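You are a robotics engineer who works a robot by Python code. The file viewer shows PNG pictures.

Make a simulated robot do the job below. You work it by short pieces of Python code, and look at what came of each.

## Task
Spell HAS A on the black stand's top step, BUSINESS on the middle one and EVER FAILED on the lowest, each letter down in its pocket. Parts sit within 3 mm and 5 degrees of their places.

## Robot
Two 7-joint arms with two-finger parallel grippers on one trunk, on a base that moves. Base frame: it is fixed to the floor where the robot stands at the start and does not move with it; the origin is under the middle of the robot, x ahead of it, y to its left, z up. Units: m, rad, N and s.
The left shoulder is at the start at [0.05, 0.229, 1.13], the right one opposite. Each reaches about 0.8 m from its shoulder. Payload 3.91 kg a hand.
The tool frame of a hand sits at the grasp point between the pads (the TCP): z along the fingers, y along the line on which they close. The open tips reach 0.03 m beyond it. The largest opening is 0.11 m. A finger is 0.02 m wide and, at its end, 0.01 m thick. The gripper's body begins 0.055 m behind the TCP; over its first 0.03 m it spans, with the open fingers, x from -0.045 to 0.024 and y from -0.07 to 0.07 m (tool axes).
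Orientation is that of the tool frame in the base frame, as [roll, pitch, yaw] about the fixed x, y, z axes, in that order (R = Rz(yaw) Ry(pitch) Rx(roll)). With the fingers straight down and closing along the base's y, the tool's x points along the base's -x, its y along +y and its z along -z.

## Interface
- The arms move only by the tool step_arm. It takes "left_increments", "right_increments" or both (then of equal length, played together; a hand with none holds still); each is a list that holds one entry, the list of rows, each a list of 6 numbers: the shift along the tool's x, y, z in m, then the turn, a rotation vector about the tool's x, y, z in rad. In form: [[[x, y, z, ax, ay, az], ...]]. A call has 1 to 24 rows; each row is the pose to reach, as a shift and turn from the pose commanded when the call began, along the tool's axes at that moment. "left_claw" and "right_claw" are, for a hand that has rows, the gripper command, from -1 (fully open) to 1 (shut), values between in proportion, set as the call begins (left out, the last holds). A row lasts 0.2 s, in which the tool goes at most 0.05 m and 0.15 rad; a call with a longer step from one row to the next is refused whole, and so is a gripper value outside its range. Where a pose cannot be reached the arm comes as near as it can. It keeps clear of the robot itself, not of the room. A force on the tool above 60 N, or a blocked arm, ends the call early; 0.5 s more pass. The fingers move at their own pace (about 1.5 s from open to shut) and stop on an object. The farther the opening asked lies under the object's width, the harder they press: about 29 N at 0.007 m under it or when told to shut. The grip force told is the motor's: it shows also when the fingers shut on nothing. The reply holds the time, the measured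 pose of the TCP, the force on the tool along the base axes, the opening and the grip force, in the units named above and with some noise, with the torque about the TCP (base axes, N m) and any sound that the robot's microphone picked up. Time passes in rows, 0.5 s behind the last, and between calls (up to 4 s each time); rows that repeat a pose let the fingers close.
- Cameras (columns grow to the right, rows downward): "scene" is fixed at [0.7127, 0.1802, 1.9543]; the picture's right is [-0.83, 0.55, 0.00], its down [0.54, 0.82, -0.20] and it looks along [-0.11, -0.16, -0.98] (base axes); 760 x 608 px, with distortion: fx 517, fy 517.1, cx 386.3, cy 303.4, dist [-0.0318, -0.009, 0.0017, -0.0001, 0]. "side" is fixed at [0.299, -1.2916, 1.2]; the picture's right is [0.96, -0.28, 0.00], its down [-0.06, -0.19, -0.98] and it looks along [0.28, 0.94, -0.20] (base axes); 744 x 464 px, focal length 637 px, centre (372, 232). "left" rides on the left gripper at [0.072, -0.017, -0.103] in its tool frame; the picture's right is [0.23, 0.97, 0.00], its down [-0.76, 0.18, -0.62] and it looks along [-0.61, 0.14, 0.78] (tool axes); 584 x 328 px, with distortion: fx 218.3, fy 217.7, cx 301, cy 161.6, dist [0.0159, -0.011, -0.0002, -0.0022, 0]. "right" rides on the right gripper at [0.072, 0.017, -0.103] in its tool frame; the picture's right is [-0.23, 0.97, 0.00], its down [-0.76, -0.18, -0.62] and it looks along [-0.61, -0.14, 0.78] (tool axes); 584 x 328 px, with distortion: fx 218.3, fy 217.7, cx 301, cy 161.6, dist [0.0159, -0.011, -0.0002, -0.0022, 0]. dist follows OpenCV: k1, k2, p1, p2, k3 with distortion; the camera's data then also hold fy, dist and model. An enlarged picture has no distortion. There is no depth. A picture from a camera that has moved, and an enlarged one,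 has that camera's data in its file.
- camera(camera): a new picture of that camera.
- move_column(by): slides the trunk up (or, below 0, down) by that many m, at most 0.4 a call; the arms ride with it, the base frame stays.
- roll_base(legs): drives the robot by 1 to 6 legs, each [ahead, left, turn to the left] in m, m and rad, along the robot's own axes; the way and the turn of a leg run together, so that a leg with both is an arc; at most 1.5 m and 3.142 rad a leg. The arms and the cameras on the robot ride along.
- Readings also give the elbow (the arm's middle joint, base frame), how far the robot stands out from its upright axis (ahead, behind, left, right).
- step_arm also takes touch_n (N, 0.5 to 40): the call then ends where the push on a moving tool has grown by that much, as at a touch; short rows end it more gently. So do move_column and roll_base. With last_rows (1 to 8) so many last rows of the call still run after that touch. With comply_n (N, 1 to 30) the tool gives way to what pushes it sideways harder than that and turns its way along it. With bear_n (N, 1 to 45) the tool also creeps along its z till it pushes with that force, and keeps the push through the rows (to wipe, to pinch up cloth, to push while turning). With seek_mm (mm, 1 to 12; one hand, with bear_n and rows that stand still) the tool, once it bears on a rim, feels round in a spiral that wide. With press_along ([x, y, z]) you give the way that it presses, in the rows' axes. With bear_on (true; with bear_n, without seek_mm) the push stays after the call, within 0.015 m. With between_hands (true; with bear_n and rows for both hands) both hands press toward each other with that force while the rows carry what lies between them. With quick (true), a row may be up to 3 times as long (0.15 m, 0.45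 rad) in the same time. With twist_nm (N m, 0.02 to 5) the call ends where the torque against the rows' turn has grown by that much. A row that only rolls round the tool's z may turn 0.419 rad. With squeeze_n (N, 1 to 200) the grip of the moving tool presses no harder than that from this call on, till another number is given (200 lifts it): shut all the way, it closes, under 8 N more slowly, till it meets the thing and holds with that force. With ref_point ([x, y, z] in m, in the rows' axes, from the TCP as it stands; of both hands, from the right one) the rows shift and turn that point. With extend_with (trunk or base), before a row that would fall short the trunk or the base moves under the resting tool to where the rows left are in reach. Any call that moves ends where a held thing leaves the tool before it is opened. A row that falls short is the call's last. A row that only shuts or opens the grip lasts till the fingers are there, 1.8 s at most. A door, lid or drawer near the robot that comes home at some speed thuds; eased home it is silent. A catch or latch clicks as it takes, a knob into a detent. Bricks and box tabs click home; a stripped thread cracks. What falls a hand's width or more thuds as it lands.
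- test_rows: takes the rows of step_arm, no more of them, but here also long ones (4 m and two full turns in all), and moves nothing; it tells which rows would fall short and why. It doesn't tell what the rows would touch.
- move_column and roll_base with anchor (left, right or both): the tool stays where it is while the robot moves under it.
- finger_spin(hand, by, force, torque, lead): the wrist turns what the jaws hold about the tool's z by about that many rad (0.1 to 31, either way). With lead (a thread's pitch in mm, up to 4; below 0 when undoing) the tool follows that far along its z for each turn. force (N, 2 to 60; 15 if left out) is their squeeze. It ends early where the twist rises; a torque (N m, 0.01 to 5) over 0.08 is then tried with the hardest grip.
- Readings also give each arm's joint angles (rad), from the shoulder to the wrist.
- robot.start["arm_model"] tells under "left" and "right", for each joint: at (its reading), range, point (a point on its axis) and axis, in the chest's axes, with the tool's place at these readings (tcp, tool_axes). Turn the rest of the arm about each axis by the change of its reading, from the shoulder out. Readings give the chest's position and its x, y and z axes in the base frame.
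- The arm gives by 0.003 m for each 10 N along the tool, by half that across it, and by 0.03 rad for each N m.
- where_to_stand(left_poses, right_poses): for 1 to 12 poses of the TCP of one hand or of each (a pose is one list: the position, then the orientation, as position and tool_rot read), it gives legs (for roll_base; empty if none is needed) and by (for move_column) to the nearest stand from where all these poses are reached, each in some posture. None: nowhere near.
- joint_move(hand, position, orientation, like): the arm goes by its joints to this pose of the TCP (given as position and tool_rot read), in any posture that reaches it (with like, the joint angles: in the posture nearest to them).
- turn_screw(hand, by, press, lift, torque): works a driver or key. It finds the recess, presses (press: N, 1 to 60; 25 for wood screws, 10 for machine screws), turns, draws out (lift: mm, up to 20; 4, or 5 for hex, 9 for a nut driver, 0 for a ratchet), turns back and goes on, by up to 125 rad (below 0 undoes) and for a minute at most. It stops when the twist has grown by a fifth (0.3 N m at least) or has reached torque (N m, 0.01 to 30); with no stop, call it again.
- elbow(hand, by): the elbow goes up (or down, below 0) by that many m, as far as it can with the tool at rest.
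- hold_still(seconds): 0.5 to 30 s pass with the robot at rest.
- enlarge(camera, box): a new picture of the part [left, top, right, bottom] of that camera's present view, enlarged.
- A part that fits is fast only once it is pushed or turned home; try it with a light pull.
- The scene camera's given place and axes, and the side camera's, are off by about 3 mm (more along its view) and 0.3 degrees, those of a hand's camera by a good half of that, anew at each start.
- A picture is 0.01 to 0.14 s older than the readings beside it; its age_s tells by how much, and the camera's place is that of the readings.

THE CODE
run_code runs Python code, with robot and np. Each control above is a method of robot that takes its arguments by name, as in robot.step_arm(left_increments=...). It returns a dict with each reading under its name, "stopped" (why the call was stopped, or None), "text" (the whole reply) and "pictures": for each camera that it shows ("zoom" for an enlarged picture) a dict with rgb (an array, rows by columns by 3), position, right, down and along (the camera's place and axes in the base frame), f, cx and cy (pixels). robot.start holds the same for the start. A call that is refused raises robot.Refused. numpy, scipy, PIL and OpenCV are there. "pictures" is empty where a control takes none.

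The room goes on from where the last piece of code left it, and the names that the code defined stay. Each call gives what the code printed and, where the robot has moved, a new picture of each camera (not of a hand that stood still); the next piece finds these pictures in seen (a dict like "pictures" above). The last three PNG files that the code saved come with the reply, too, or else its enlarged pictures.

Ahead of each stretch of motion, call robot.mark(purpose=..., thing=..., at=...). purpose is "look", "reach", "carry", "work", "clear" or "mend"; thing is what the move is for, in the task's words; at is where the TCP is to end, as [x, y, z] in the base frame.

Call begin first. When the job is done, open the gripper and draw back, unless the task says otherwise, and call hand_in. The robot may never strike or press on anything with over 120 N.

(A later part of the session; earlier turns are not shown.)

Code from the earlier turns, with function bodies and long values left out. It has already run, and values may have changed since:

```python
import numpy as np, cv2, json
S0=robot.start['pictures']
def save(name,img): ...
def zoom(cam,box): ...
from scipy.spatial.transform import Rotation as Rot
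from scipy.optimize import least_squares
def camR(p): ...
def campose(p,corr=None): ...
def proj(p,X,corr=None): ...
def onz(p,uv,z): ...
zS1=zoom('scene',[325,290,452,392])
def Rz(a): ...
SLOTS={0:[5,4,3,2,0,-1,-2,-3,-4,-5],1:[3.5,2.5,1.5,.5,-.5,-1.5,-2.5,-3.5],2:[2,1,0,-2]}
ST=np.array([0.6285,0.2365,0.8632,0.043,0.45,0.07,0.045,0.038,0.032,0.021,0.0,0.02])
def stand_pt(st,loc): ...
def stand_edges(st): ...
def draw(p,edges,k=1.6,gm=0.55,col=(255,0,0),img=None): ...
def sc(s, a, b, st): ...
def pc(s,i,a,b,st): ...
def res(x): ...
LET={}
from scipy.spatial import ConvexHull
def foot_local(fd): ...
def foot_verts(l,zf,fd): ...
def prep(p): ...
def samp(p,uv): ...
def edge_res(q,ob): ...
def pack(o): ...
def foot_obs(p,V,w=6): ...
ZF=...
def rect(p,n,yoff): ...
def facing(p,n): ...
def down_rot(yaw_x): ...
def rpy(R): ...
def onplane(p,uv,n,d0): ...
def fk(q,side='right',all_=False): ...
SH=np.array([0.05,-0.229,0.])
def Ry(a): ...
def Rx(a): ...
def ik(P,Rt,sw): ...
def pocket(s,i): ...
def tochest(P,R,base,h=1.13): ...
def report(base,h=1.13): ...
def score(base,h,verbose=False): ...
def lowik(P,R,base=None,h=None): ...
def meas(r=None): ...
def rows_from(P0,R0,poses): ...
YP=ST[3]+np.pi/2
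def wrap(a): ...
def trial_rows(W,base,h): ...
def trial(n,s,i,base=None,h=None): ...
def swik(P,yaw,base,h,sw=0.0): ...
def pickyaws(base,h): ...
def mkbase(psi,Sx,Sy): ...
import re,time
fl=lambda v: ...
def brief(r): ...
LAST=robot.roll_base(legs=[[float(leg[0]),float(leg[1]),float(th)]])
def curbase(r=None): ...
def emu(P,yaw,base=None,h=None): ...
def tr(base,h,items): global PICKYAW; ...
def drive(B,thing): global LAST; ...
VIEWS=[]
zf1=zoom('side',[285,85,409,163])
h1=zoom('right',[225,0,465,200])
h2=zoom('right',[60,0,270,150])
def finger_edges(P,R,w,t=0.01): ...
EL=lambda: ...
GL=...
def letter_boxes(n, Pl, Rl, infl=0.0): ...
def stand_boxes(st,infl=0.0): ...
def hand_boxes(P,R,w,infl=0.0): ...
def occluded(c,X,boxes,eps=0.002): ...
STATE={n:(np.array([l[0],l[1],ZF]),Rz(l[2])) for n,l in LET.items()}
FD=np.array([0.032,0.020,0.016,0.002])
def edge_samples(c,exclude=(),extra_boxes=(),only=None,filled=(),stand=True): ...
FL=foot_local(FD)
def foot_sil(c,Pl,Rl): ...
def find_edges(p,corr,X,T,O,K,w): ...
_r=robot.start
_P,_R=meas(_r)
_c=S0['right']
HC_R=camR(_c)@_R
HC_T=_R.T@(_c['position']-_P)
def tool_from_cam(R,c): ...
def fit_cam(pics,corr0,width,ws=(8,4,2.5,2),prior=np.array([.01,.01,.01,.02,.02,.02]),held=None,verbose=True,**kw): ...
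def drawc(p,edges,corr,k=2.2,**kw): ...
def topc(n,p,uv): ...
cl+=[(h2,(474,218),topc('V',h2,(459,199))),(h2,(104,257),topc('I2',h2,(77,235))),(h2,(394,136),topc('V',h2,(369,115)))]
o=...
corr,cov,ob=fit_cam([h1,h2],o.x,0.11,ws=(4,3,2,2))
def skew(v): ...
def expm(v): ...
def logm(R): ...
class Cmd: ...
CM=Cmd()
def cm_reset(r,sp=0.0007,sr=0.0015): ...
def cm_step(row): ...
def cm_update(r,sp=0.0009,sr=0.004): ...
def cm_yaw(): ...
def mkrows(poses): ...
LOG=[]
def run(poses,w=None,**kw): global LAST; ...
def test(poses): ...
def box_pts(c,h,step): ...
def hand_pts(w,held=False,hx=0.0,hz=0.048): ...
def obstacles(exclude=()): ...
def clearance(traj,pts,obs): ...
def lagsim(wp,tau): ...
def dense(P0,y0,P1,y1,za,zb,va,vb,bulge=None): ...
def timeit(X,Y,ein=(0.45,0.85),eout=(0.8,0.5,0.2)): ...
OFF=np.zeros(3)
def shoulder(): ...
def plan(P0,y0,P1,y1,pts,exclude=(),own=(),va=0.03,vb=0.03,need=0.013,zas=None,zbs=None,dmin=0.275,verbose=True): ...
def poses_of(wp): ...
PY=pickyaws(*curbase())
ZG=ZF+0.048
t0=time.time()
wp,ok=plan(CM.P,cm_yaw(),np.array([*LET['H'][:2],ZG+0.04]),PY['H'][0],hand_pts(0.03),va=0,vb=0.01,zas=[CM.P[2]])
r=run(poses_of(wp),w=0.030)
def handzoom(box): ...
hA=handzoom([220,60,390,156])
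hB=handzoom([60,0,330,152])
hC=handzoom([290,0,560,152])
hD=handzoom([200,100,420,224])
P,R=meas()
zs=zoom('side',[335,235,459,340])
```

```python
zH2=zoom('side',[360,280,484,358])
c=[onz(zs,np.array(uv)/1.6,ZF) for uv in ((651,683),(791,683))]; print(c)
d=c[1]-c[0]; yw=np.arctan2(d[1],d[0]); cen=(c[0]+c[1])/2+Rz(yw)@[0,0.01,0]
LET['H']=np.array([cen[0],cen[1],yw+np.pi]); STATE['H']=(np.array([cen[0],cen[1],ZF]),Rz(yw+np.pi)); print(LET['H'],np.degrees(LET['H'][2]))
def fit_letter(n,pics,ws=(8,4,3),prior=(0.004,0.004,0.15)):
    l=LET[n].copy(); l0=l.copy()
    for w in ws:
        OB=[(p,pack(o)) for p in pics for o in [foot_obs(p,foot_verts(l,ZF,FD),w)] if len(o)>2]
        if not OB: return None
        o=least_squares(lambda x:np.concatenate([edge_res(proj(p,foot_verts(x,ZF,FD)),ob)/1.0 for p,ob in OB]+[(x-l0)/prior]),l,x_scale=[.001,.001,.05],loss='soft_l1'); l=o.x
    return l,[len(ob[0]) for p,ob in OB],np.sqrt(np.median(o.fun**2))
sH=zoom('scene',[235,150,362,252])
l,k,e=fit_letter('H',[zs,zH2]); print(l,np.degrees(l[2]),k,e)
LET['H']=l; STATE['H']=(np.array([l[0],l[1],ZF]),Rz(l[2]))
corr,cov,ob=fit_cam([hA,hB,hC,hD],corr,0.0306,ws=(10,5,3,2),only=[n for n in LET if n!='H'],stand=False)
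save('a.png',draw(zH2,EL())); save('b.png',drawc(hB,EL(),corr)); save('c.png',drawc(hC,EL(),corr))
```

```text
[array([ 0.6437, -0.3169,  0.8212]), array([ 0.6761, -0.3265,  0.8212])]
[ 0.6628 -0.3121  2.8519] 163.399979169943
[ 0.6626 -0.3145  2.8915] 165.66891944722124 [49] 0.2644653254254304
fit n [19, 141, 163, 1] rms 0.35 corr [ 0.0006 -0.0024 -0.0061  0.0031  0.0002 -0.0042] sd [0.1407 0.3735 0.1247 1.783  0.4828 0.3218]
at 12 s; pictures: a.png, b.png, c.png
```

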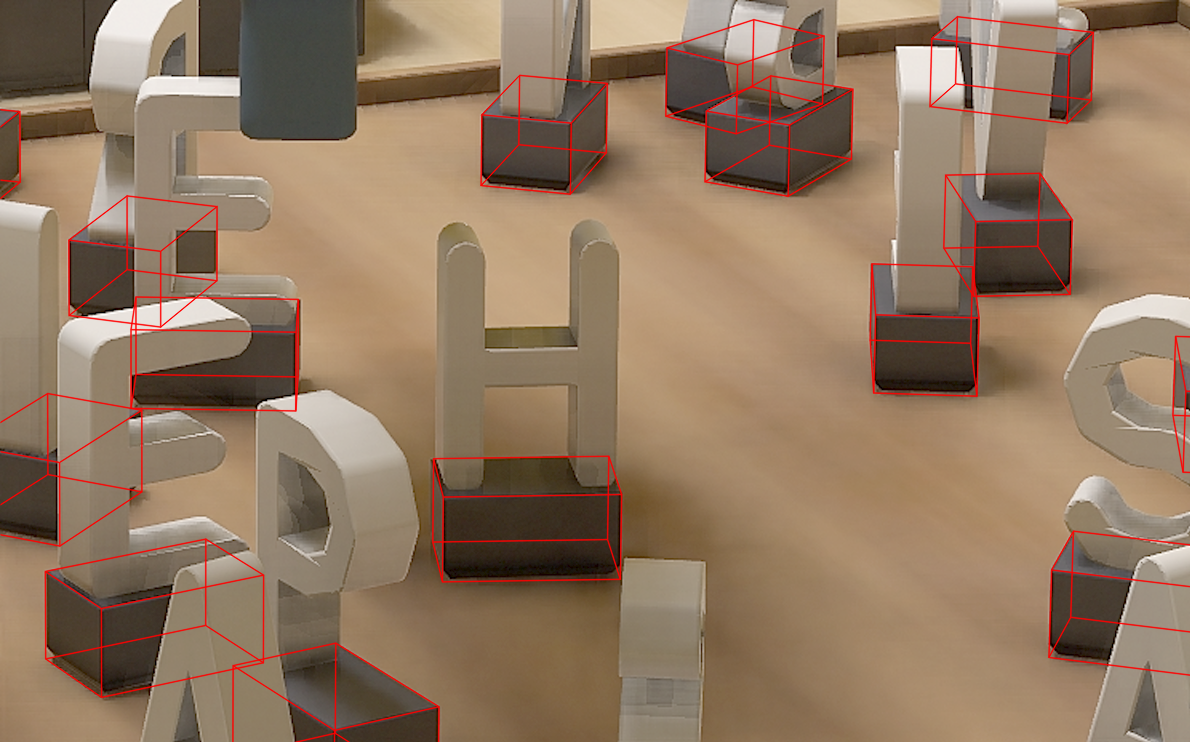

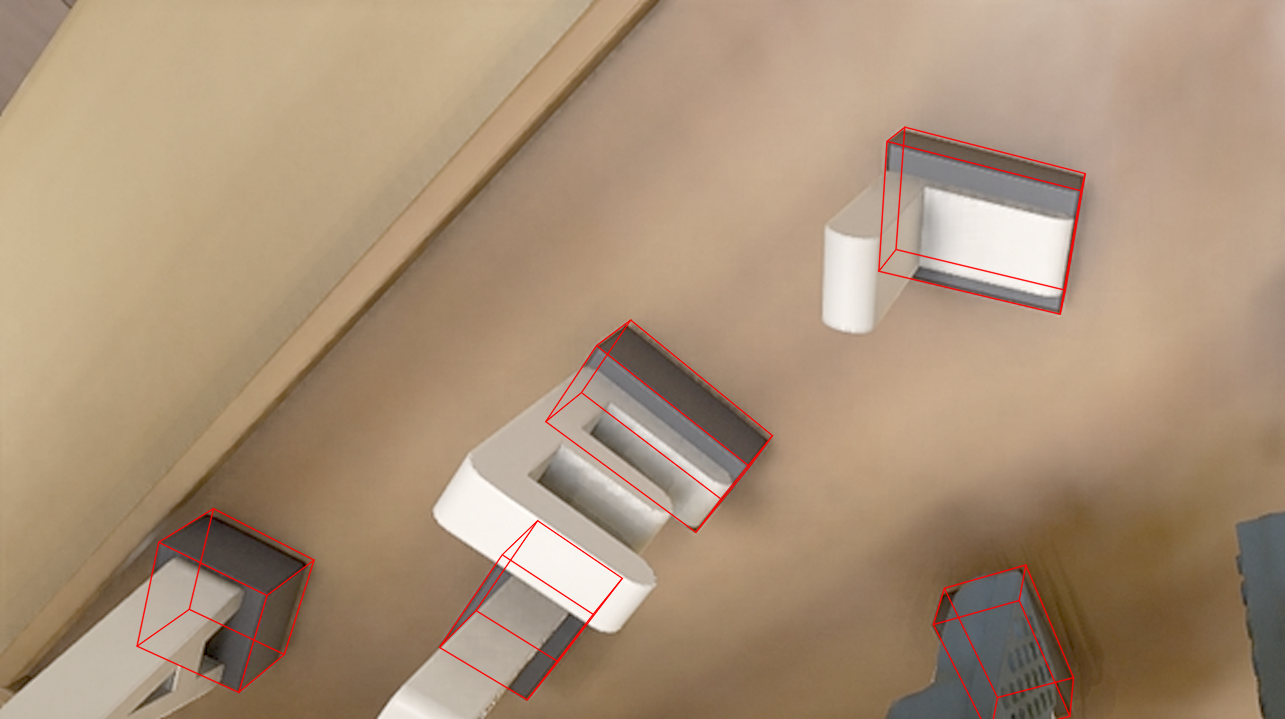

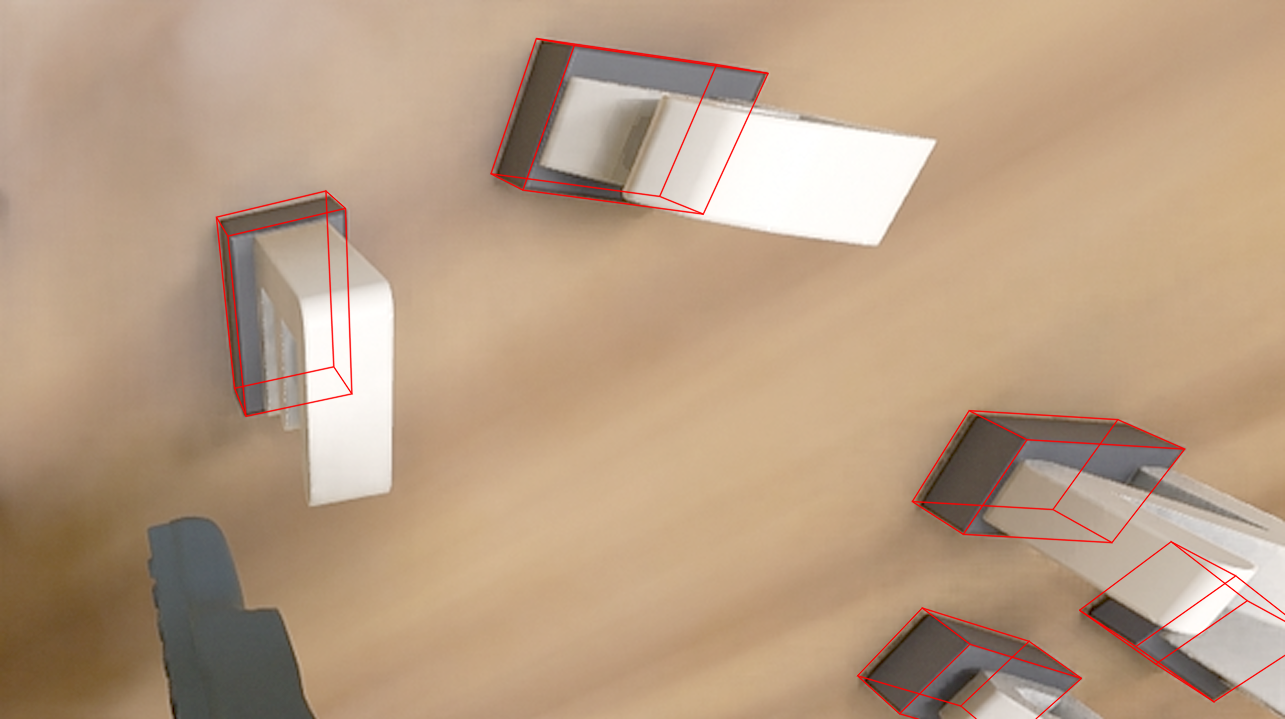

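```python
VIEWS.append(dict(pics=[hA,hB,hC,hD],corr=corr,cov=cov,read=LAST,tag='H hover'))
# nominal camera mount: mean over views
def mount(v):
    P,R=meas(v['read']); p=v['pics'][0]; return R.T@(p['position']-P),camR(p)@R
for v in VIEWS: print(mount(v)[0],logm(mount(v)[1]@HC_R.T))
HC_T=np.array([0.072,0.017,-0.103]); HC_R=Rot.from_matrix([HC_R]+[mount(v)[1] for v in VIEWS]).mean().as_matrix()
FING=[(hA,(421,453),[0.0098,-0.0153,0.0295]),(hA,(763,379),[0.0098,0.0153,0.0295]),(hA,(483,607),[-0.0102,-0.0153,0.029]),
      (h1,(200,476),[0.0098,-0.055,0.0295]),(h1,(239,552),[-0.0102,-0.055,0.029]),(h1,(774,348),[0.0098,0.055,0.0295])]
SIDE=[(zs,(552.5,421.5),[0,-0.025,0.03],VIEWS[1]['read']),(zf1,(299,566),[0,0.06,0.03],VIEWS[0]['read']),(zf1,(799,575),[0,-0.06,0.03],VIEWS[0]['read'])]
P,R=meas(); print(R[:,1]); P,R=meas(VIEWS[0]['read']); print(R[:,1])
C0=np.array([0.65,0.0,0.86])
def s2r(X,T=None):
    T=CAL[:6] if T is None else T; return (np.asarray(X)-C0)@expm(T[3:]).T+C0+T[:3]
def r2s(X,T=None):
    T=CAL[:6] if T is None else T; return (np.asarray(X)-C0-T[:3])@expm(T[3:])+C0
def he(X=None):
    X=CAL[6:12] if X is None else X; return expm(X[3:])@HC_R,HC_T+X[:3]
def pred_corr(p,P,R,x):
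    Rh,th=he(x[6:12]); c=r2s(P+R@th,x[:6]); Rc=Rh@R.T@expm(x[3:6]); R0=camR(p)
    return np.r_[R0@(c-p['position']),logm(Rc@R0.T)]
def proj_tool(p,Xt,X=None):
    Rh,th=he(X); Y=(np.atleast_2d(Xt)-th)@Rh.T; return np.c_[p['f']*Y[:,0]/Y[:,2]+p['cx'],p['f']*Y[:,1]/Y[:,2]+p['cy']]
EXTRA=[]
def calres(x):
    r=[x[:6]/[.004,.004,.004,.002,.002,.005],x[6:12]/[.002,.002,.002,.004,.004,.004],[x[12]/0.0015]]
    for v in VIEWS:
        P,R=meas(v['read']); d=pred_corr(v['pics'][0],P,R,x)-v['corr']
        r.append(np.linalg.solve(np.linalg.cholesky(v['cov']*2+np.diag([.0006**2]*3+[.0013**2]*3)),d))
    for p,uv,Xt in FING: r.append((proj_tool(p,np.array(Xt)+[0,0,x[12]],x[6:12])[0]-np.array(uv)/2.2)/(p['f']*0.003))
    for p,uv,Xt,rd in SIDE:
        P,R=meas(rd); r.append((proj(p,r2s(P+R@(np.array(Xt)+[0,0,x[12]]),x[:6]))[0]-np.array(uv)/1.6)/2.5)
    for f in EXTRA: r.append(f(x))
    return np.concatenate(r)
def calibrate(verbose=True):
    global CAL
    o=least_squares(calres,CAL,x_scale=0.001,loss='soft_l1',f_scale=2); CAL=o.x
    if verbose: print('T',np.round(CAL[:6]*1e3,1),'HE',np.round(CAL[6:12]*1e3,1),'tip',round(CAL[12]*1e3,1),'sd',np.round(np.sqrt(np.diag(np.linalg.inv(o.jac.T@o.jac)))*1e3,1))
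    return o
CAL=np.zeros(13); o=calibrate(); print(np.round(o.fun,1))
def tool_scene(p,corr):
    R,c=campose(p,corr); Rh,th=he(); Rt=R.T@Rh; return c-Rt@th,Rt
def tool_from_cam(R,c): Rh,th=he(); Rt=R.T@Rh; return c-Rt@th,Rt
Pt,Rt=tool_scene(hA,corr); print(Pt,rpy(Rt),r2s(meas()[0]),CM.P)
```

```text
[ 0.0715  0.0164 -0.1035] [ 0.001   0.0033 -0.0002]
[ 0.0714  0.0167 -0.1041] [0.0016 0.0025 0.0016]
[ 0.3151  0.949  -0.0016]
[-0.8218  0.5698  0.0006]
T [-1.2  0.1 -1.6  3.4 -0.2  6.1] HE [ 2.5  0.2 -2.  -3.2 -1.4 -2.6] tip 0.8 sd [0.6 0.6 1.3 1.6 1.6 2.2 0.5 0.4 1.3 2.3 2.2 2.2 1.3]
[-0.3  0.  -0.4  1.7 -0.1  1.2  1.3  0.1 -1.  -0.8 -0.3 -0.7  0.5  0.1 -0.9  0.4  1.4 -2.4  2.5 -0.2  1.8  1.7 -0.8  2.7 -2.1  0.7 -1.  -1.7 -0.4  0.2  4.5
  0.6 -1.6  1.5  0.5 -1.3  0.7 -0.7  0.2  0.2 -1.  -1.3 -1. ]
[ 0.635  -0.2611  0.9103] [-3.1371  0.0065  2.8193] [ 0.6358 -0.2623  0.9098] [ 0.6355 -0.2632  0.9084]
at 12 s; pictures: none, as the robot has not moved
```

```python
def line(P0,y0,P1,y1,**kw):
    t=np.linspace(0,1,50); return timeit(P0+t[:,None]*(P1-P0),y0+t*(y1-y0),**kw)
yH=LET['H'][2]+CAL[5]
tgt=CM.P+expm(CAL[3:6])@(np.array([*LET['H'][:2],Pt[2]])-Pt)
wp=line(CM.P,cm_yaw(),tgt,yH,ein=(0.4,),eout=(0.5,0.25)); print(len(wp),tgt)
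robot.mark(purpose='reach',thing='letter H',at=fl([tgt[0],tgt[1],0.868]))
r=run(poses_of(wp))
def look(tag,held=None,add=True,boxes=([220,50,390,146],[60,0,330,152],[290,0,560,152]),**kw):
    pics=[handzoom(b) for b in boxes]; P,R=meas(); c0=pred_corr(pics[0],P,R,CAL)
    corr,cov,ob=fit_cam(pics,c0,LAST['right_width'],held=held,prior=np.array([.003,.003,.003,.006,.006,.006]),**{'ws':(6,3,2),**kw})
    v=dict(pics=pics,corr=corr,cov=cov,read=LAST,tag=tag,ob=ob)
    Pt,Rt=tool_scene(pics[0],corr); v['tool']=(Pt,Rt)
    print('   vision-reading mm',np.round((Pt-r2s(P))*1e3,1),'mrad',np.round(logm(expm(CAL[3:6])@Rt@R.T)*1e3,1),'vision-cmd',np.round((Pt-r2s(CM.P))*1e3,1))
    if add: VIEWS.append(v)
    return v
v=look('H hover2',only=[n for n in LET if n!='H'],stand=False)
Pt,Rt=v['tool']
save('a.png',drawc(v['pics'][0],EL()+finger_edges(Pt,Rt,r['right_width']),v['corr']))
zs2=zoom('side',[360,250,484,358]); P,R=meas(); save('c.png',draw(zs2,finger_edges(r2s(P),R,r['right_width'])+EL()))
```

```text
4 [ 0.6635 -0.3164  0.9082]
t 13.5 stop None P [0.6638, -0.3167, 0.9116] rot [3.141, -0.002, 2.896] F [0.8, 0.4, 0.8] M [0.02, 0.03, 0.01] w 0.0306 gf 0.1 q [1.108, 2.29, -1.874, 2.105, -1.632, 0.859, -2.142] el [0.4893, -0.4588, 1.2994] chest [0.1665, -0.0847, 1.218]
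   >> ["right joints allow a turn about the tool's z of: [5.236, -0.873]", 'stops so far: 1']
   track err mm [ 0.3 -0.3  3.4] mrad [ 1.1  1.8 -1.6]
fit n [0, 133, 126] rms 0.36 corr [ 0.0012 -0.0006 -0.0053 -0.0051  0.0001 -0.0058] sd [0.2058 0.4089 0.1167 1.8319 0.6149 0.3289]
   vision-reading mm [ 0.8  1.  -2.8] mrad [3.  2.5 2.3] vision-cmd [ 1.1  0.8 -0.5]
at 13 s; pictures: scene, right, side, a.png, c.png
```

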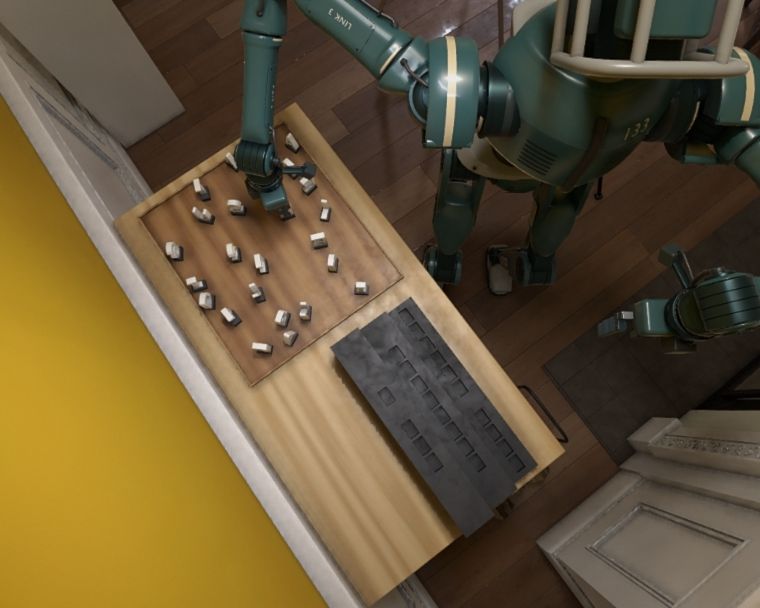

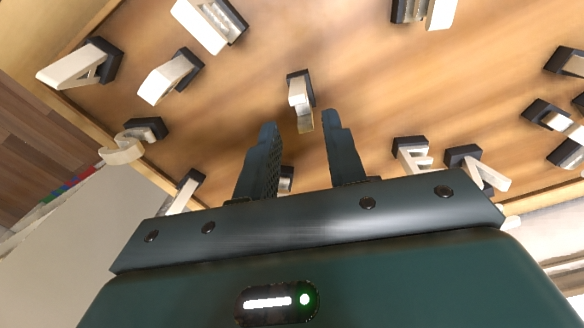

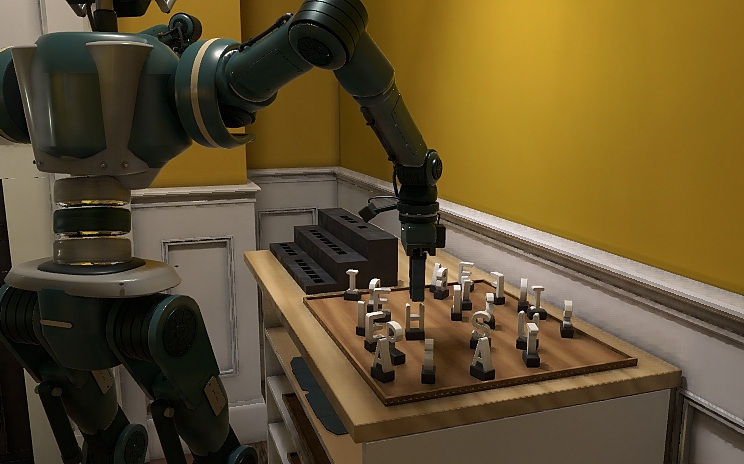

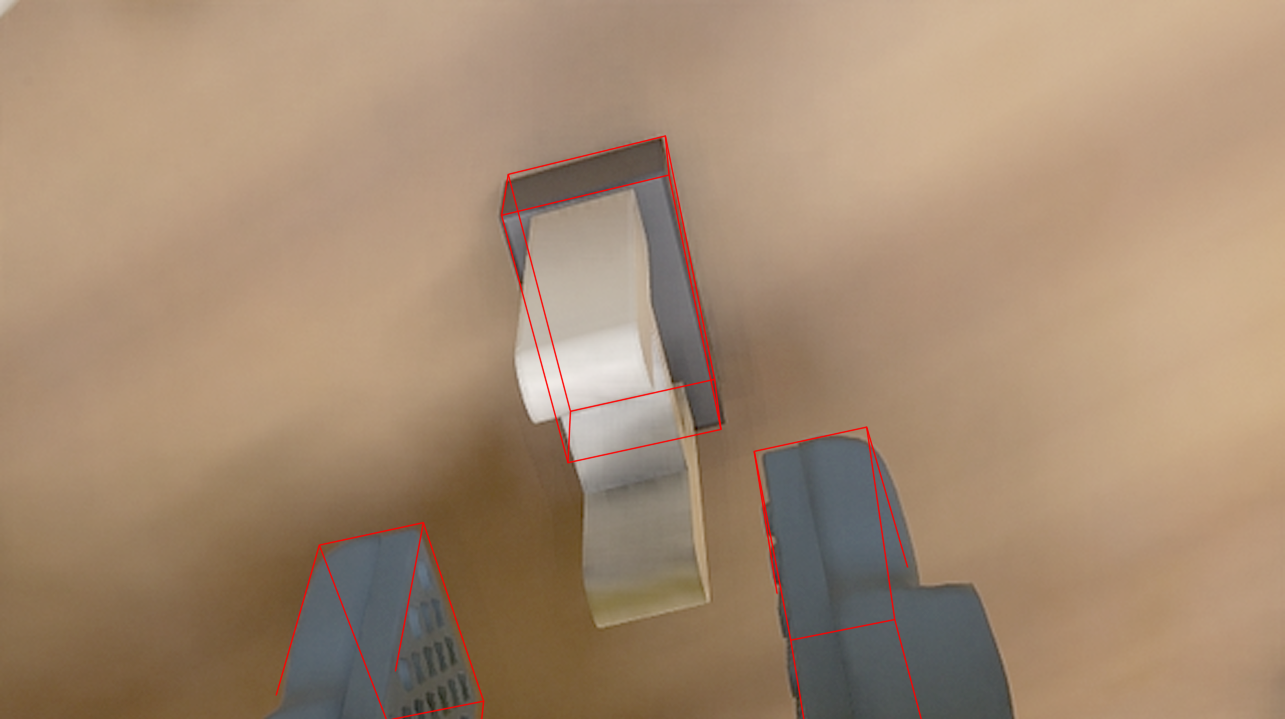

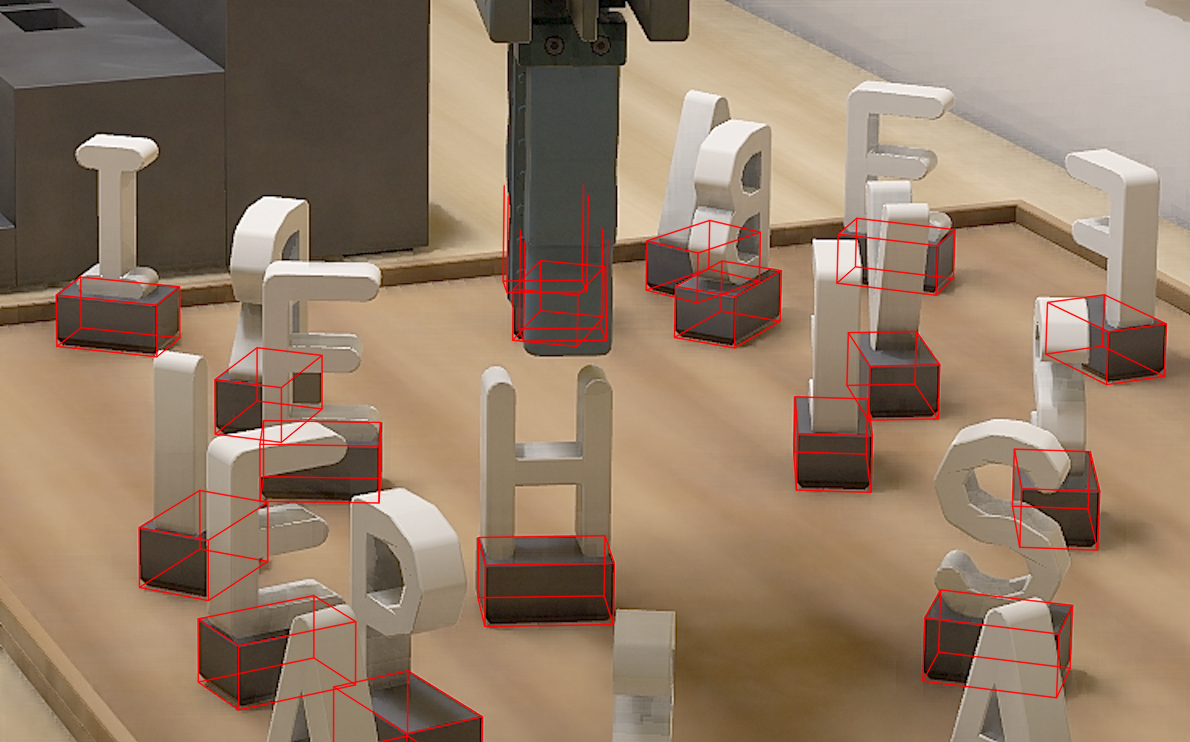

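```python
def cm_update(r,**k):
    P,R=meas(r); return np.r_[P-CM.P,logm(R@CM.R.T)]
def back(P,R,row): R0=R@expm(row[3:]).T; return P-R0@np.array(row[:3]),R0
VIEWS[2]['cmd']=(CM.P.copy(),CM.R.copy()); VIEWS[1]['cmd']=back(*VIEWS[2]['cmd'],LOG[1][1][-1]); VIEWS[0]['cmd']=back(*VIEWS[1]['cmd'],LOG[0][1][-1])
SIDE=[(zs,(552.5,421.5),[0,-0.025,0.03],VIEWS[1]['cmd']),(zf1,(299,566),[0,0.06,0.03],VIEWS[0]['cmd']),(zf1,(799,575),[0,-0.06,0.03],VIEWS[0]['cmd']),(zs2,(567.5,356),[0,-0.025,0.03],VIEWS[2]['cmd'])]
CAL=np.r_[CAL,0.0]
def calres(x):
    r=[x[:6]/[.005,.005,.005,.003,.003,.006],x[6:12]/[.002,.002,.002,.004,.004,.004],[x[12]/0.0015,x[13]/0.003]]
    for v in VIEWS:
        P,R=v['cmd']; d=pred_corr(v['pics'][0],P,R,x)-v['corr']
        r.append(np.linalg.solve(np.linalg.cholesky(v['cov']*2+np.diag([.0006**2]*3+[.002**2]*3)),d))
    for p,uv,Xt in FING: r.append((proj_tool(p,np.array(Xt)+[0,0,x[12]],x[6:12])[0]-np.array(uv)/2.2)/(p['f']*0.004))
    for p,uv,Xt,(P,R) in SIDE:
        r.append((proj(p,r2s(P+R@(np.array(Xt)+[0,0,x[12]]),x[:6]))[0]-np.array(uv)/1.6)/2.0)
    for f in EXTRA: r.append(f(x))
    return np.concatenate(r)
o=calibrate(); print(np.round(o.fun,1))
def look(tag,held=None,add=True,boxes=([220,50,390,146],[60,0,330,152],[290,0,560,152]),pics=None,**kw):
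    pics=pics or [handzoom(b) for b in boxes]; c0=pred_corr(pics[0],CM.P,CM.R,CAL)
    corr,cov,ob=fit_cam(pics,c0,LAST['right_width'],held=held,prior=np.array([.003,.003,.003,.006,.006,.006]),**{'ws':(6,3,2),**kw})
    v=dict(pics=pics,corr=corr,cov=cov,read=LAST,tag=tag,ob=ob,cmd=(CM.P.copy(),CM.R.copy()))
    Pt,Rt=tool_scene(pics[0],corr); v['tool']=(Pt,Rt)
    print('   vision-cmd mm',np.round((Pt-r2s(CM.P))*1e3,1),'mrad',np.round(logm(expm(CAL[3:6])@Rt@CM.R.T)*1e3,1))
    if add: VIEWS.append(v)
    return v
def fit_letter_hand(n,v,ws=(8,4,2)):
    """pose of a standing letter from the hand camera"""
    l=LET[n].copy(); l0=l.copy(); p=v['pics'][0]; corr=v['corr']; R,c=campose(p,corr); Pt,Rt=tool_from_cam(R,c)
    for w in ws:
        Pl=np.array([l[0],l[1],ZF]); Rl=Rz(l[2]); X=[];T=[];O=[]
        for a,b,out in foot_sil(c,Pl,Rl):
            Ln=np.linalg.norm(b-a)
            for s in np.arange(0.002,Ln-0.0015,0.001): X.append(a+(b-a)*s/Ln);T.append((b-a)/Ln);O.append(out)
        X,T,O=map(np.array,(X,T,O))
        bx=hand_boxes(Pt,Rt,v['read']['right_width'],0.001)+letter_boxes(n,Pl,Rl,0.0005)[1:]+sum([letter_boxes(m,*STATE[m],0.001) for m in STATE if m!=n],[])
        k=~occluded(c,X,bx); X,T,O=X[k],T[k],O[k]
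        I,M,N=find_edges(p,corr,X,T,O,np.full(len(X),3),w*p['f']/600)
        if len(I)<12: return None
        Xl=(X[I]-Pl)@Rl
        o=least_squares(lambda x:np.r_[((proj(p,Xl@Rz(x[2]).T+[x[0],x[1],ZF],corr)-M)*N).sum(1),(x-l0)/[.003,.003,.1]],l,x_scale=[.001,.001,.05],loss='cauchy',f_scale=max(1,w/3)); l=o.x
    return l,len(I),len(X),np.sqrt(np.median(o.fun**2))
v=VIEWS[2]; res_=fit_letter_hand('H',v); print(res_,LET['H'])
LET['H']=res_[0]; STATE['H']=(np.array([*LET['H'][:2],ZF]),Rz(LET['H'][2]))
Pt,Rt=tool_scene(v['pics'][0],v['corr']); print('letter in tool',Rt.T@(STATE['H'][0]-Pt),'vision-cmd',Pt-r2s(CM.P))
def goal_from(v,Pg,Rg):
    """commanded pose that brings the tool, as now seen, to the scene pose Pg,Rg"""
    Pt,Rt=tool_scene(v['pics'][0],v['corr']); Q=expm(CAL[3:6])
    dyaw=logm(Rg@Rt.T)[2]
    return CM.P+Q@(Pg-Pt),Rz(dyaw)@CM.R
Pg,Rg=goal_from(v,np.array([*LET['H'][:2],ZG]),down_rot(LET['H'][2])); print(Pg-CM.P,logm(Rg@CM.R.T))
def descend(Pg,Rg,fz=(0.3,0.68,0.92,1.0),fx=(0.8,1,1,1)):
    dv=logm(Rg@CM.R.T); d=Pg-CM.P
    return [(CM.P+d*[b,b,a],expm(dv*b)@CM.R) for a,b in zip(fz,fx)]
r=run(descend(Pg,Rg))
robot.mark(purpose='reach',thing='letter H',at=fl(CM.P))
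r=run([(CM.P,CM.R)],w=0.0)
v=look('H grasp',only=[n for n in LET if n!='H'],stand=False,boxes=([220,70,390,166],[60,0,330,152],[290,0,560,152]))
Pt,Rt=v['tool']
save('a.png',drawc(v['pics'][0],EL()+finger_edges(Pt,Rt,0.012),v['corr']))
zs3=zoom('side',[360,270,484,348]); save('c.png',draw(zs3,finger_edges(Pt,Rt,0.012)+EL()))
```

```text
T [-1.3 -0.6 -1.1  1.6 -0.5  3.3] HE [ 2.5  0.5 -2.2 -4.3  0.5 -3.6] tip 1.1 sd [0.6 0.5 1.4 1.3 1.8 1.9 0.4 0.4 1.4 2.3 1.7 2.1 1.3 3. ]
[-0.3 -0.1 -0.2  0.5 -0.2  0.5  1.3  0.3 -1.1 -1.1  0.1 -0.9  0.7  0.   0.3 -0.4  0.8  1.1 -1.6  1.7 -0.5  3.4  0.1 -0.8  1.  -1.7  0.1 -1.1  0.6  0.7  0.4
  0.5  0.5 -0.7 -1.5 -0.3  0.2  3.3  0.7 -1.1  1.3  0.3 -1.4  0.4 -0.4 -0.6  0.8 -0.5 -1.  -0.4 -0.3  0.4]
(array([ 0.6624, -0.3143,  2.9193]), 76, 76, np.float64(0.1131215641307665)) [ 0.6626 -0.3145  2.8915]
letter in tool [0.0016 0.0011 0.0901] vision-cmd [0.0002 0.     0.0005]
[-0.0016  0.0016 -0.042 ] [-0.     -0.      0.0253]
t 14.6 stop None P [0.6629, -0.3149, 0.8679] rot [-3.139, -0.004, 2.918] F [0.3, -0.2, -0.2] M [-0.03, 0.03, 0.0] w 0.0306 gf 0.2 q [1.115, 2.178, -2.004, 2.044, -1.714, 0.738, -2.087] el [0.516, -0.4478, 1.2838] chest [0.1665, -0.0848, 1.218]
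   >> ["right joints allow a turn about the tool's z of: [5.236, -0.873]", 'stops so far: 1']
   track err mm [0.9 0.  0.7] mrad [-1.1  4.5 -4.9]
t 15.4 stop None P [0.6629, -0.3148, 0.8681] rot [3.142, -0.003, 2.921] F [0.3, -0.9, -0.1] M [-0.01, -0.02, -0.01] w 0.0115 gf 29.1 q [1.114, 2.178, -2.002, 2.044, -1.714, 0.738, -2.093] el [0.516, -0.4478, 1.2838] chest [0.1665, -0.0848, 1.218]
   >> ["right joints allow a turn about the tool's z of: [5.236, -0.873]", 'stops so far: 1']
   track err mm [0.9 0.1 0.9] mrad [ 0.8  3.1 -1.9]
fit n [0, 80, 26] rms 0.32 corr [ 0.0001  0.0009 -0.0052 -0.0084  0.0036 -0.0029] sd [0.1478 0.3572 0.094  1.9645 0.5466 0.3267]
   vision-cmd mm [1.3 1.3 0.5] mrad [2.5 5.2 2.5]
at 15 s; pictures: scene, right, side, a.png, c.png
```

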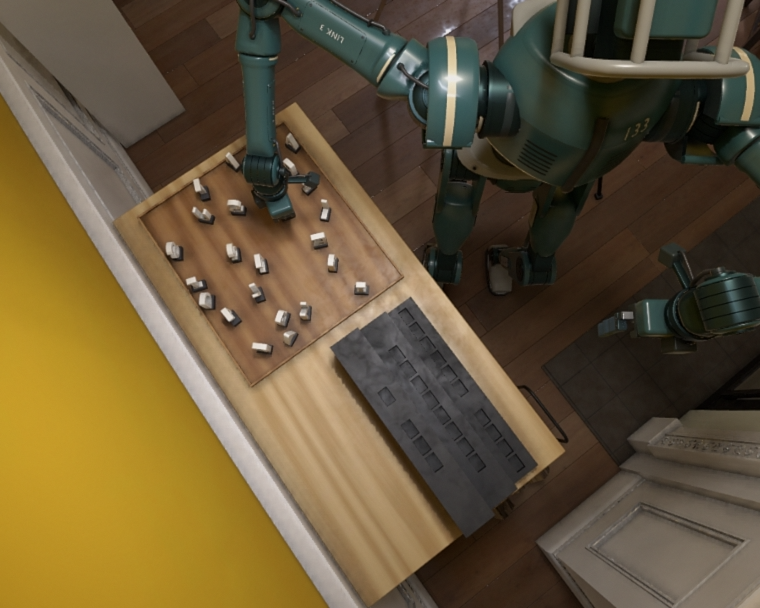

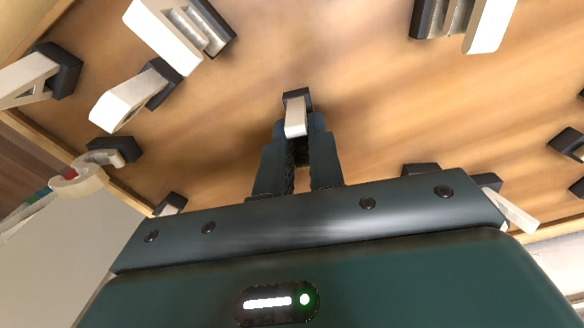

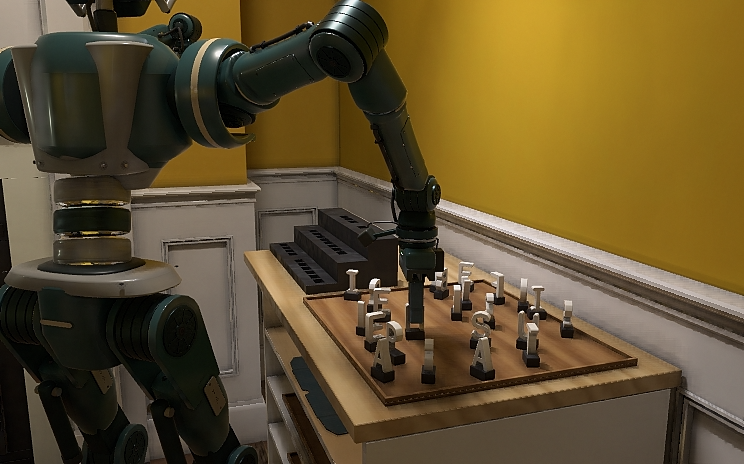

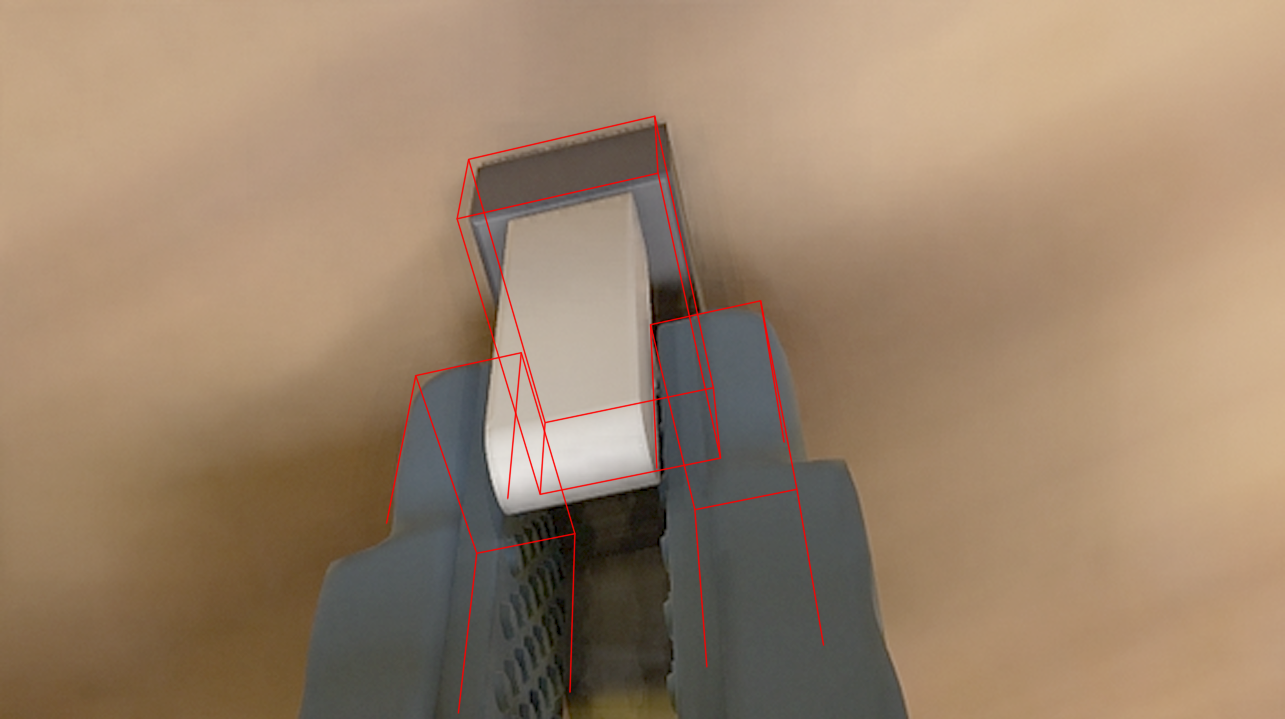

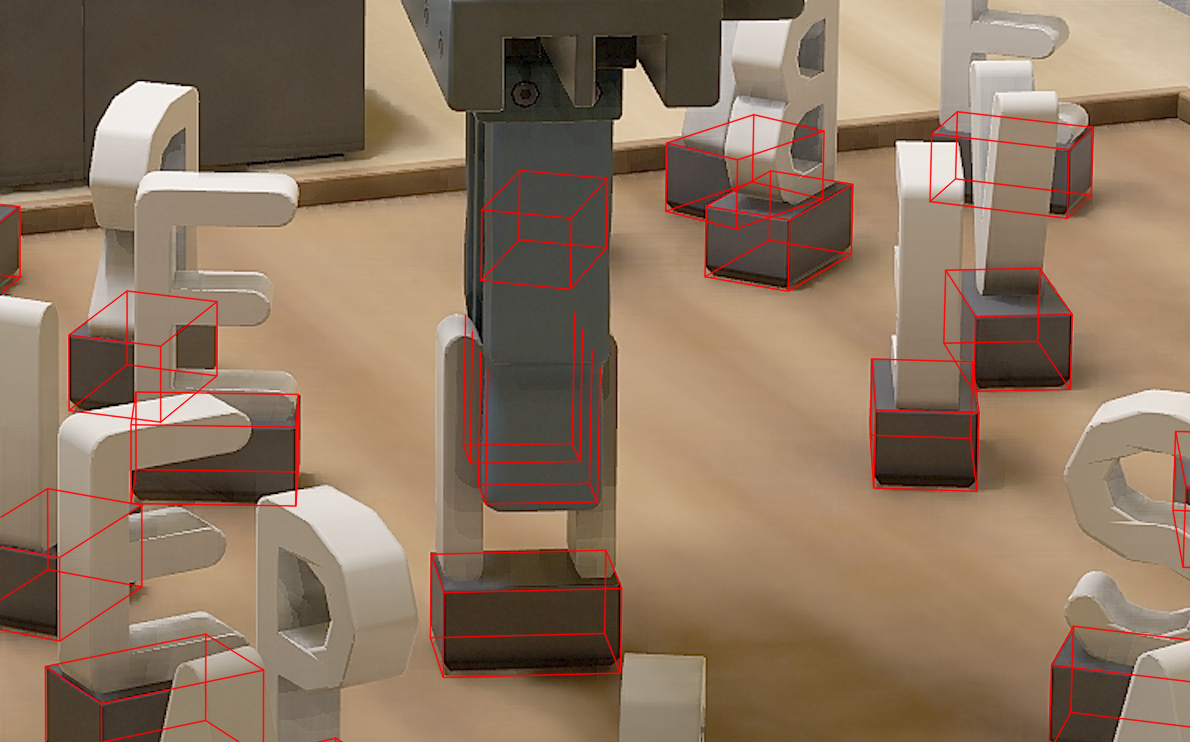

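```python
def inhand(n,v):
    r_=fit_letter_hand(n,v); l=r_[0]; R,c=campose(v['pics'][0],v['corr'])
    Pl=np.array([l[0],l[1],ZF]); HELD.update(n=n,pc=R@(Pl-c),Rc=R@Rz(l[2]))
    hp,hR=held_tool(); print('   in hand',n,np.round(hp*1e3,1),'yaw',round(np.degrees(np.arctan2(hR[1,0],hR[0,0])),1),'tilt',np.round(hR[:2,2]*1e3,1),'pts',r_[1:],'moved',np.round((l-LET[n])*1e3,1))
def held_tool():
    Rh,th=he(); return Rh.T@HELD['pc']+th,Rh.T@HELD['Rc']
HELD={}
inhand('H',v)
# pocket depth from the scene tiles
p=zS1; Rs=Rz(ST[3])
for i in (-5,-4,-3):
    a=pc(0,i,-1,-1,ST); b=pc(0,i,-1,1,ST); ds=np.arange(-0.004,0.022,0.001)
    print([int(samp(p,proj(p,(a+(b-a)*np.linspace(.3,.7,20)[:,None])-[0,0,d]))[:,1].mean()) for d in ds])
def place_pose(s,i,dz):
    """scene pose of the tool with the foot's bottom dz above the step"""
    hp,hR=held_tool(); a=np.arctan2(hR[1,0],hR[0,0]); a=(a+np.pi/2)%np.pi-np.pi/2
    yaw=HELD.get('yp',YP)+a; Rt=down_rot(yaw); foot=hp+hR@[0,0,-0.014]
    return pocket(s,i)+[0,0,dz+0.002]-Rt@foot,yaw
def to_cmd(P,yaw): return s2r(P),yaw+CAL[5]
def poses_of(wp): 
    Q=expm(np.r_[CAL[3:5],0]); return [(P,Q@down_rot(y)) for P,y in wp]
OFF=CAL[:3].copy()
Pg,yg=to_cmd(*place_pose(2,2,0.008)); print(Pg,yg)
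wp,ok=plan(CM.P,cm_yaw(),Pg,yg,hand_pts(0.012,True),exclude=('H',),va=0.025,vb=0.008); print(test(poses_of(wp)))
print(np.array([np.r_[P,y] for P,y in wp]))
```

```text
in hand H [ 0.4 -0.9 48. ] yaw 2.4 tilt [ 5.6 -0.8] pts (54, 54, np.float64(0.4234252768326531)) moved [  0.3   0.6 -39.3]
[62, 56, 47, 37, 27, 19, 13, 9, 8, 7, 6, 6, 5, 5, 4, 4, 4, 7, 11, 17, 24, 31, 37, 42, 45, 46]
[63, 57, 48, 38, 28, 20, 14, 11, 9, 8, 7, 6, 6, 5, 5, 4, 5, 8, 12, 19, 26, 33, 38, 43, 45, 46]
[64, 56, 46, 36, 26, 18, 13, 10, 9, 8, 8, 7, 6, 6, 5, 5, 6, 9, 15, 22, 31, 39, 46, 50, 52, 52]
[0.6942 0.3178 0.9826] 1.6597512622649109
plan rows 18 za 0.942 zb 1.026 bulge [ 0. -0.] slack 0.002 {'step2': np.float64(8.5)}
every row is in reach
[[ 0.662  -0.3149  0.8876  2.9229]
 [ 0.6625 -0.305   0.9241  2.9105]
 [ 0.6644 -0.2669  0.9471  2.8369]
 [ 0.6667 -0.2221  0.9544  2.7553]
 [ 0.669  -0.1772  0.9604  2.6671]
 [ 0.6713 -0.1322  0.9663  2.5737]
 [ 0.6736 -0.0872  0.9722  2.4764]
 [ 0.6759 -0.0423  0.9782  2.3765]
 [ 0.6782  0.0027  0.9841  2.2755]
 [ 0.6805  0.0477  0.99    2.1748]
 [ 0.6828  0.0926  0.9959  2.0756]
 [ 0.6851  0.1376  1.0019  1.9793]
 [ 0.6874  0.1826  1.0078  1.8874]
 [ 0.6896  0.2276  1.0137  1.8011]
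 [ 0.6919  0.2726  1.0184  1.7219]
 [ 0.6937  0.3076  1.011   1.6645]
 [ 0.6942  0.3178  0.9917  1.6598]
 [ 0.6942  0.3178  0.9826  1.6598]]
at 15 s; pictures: scene, side
```

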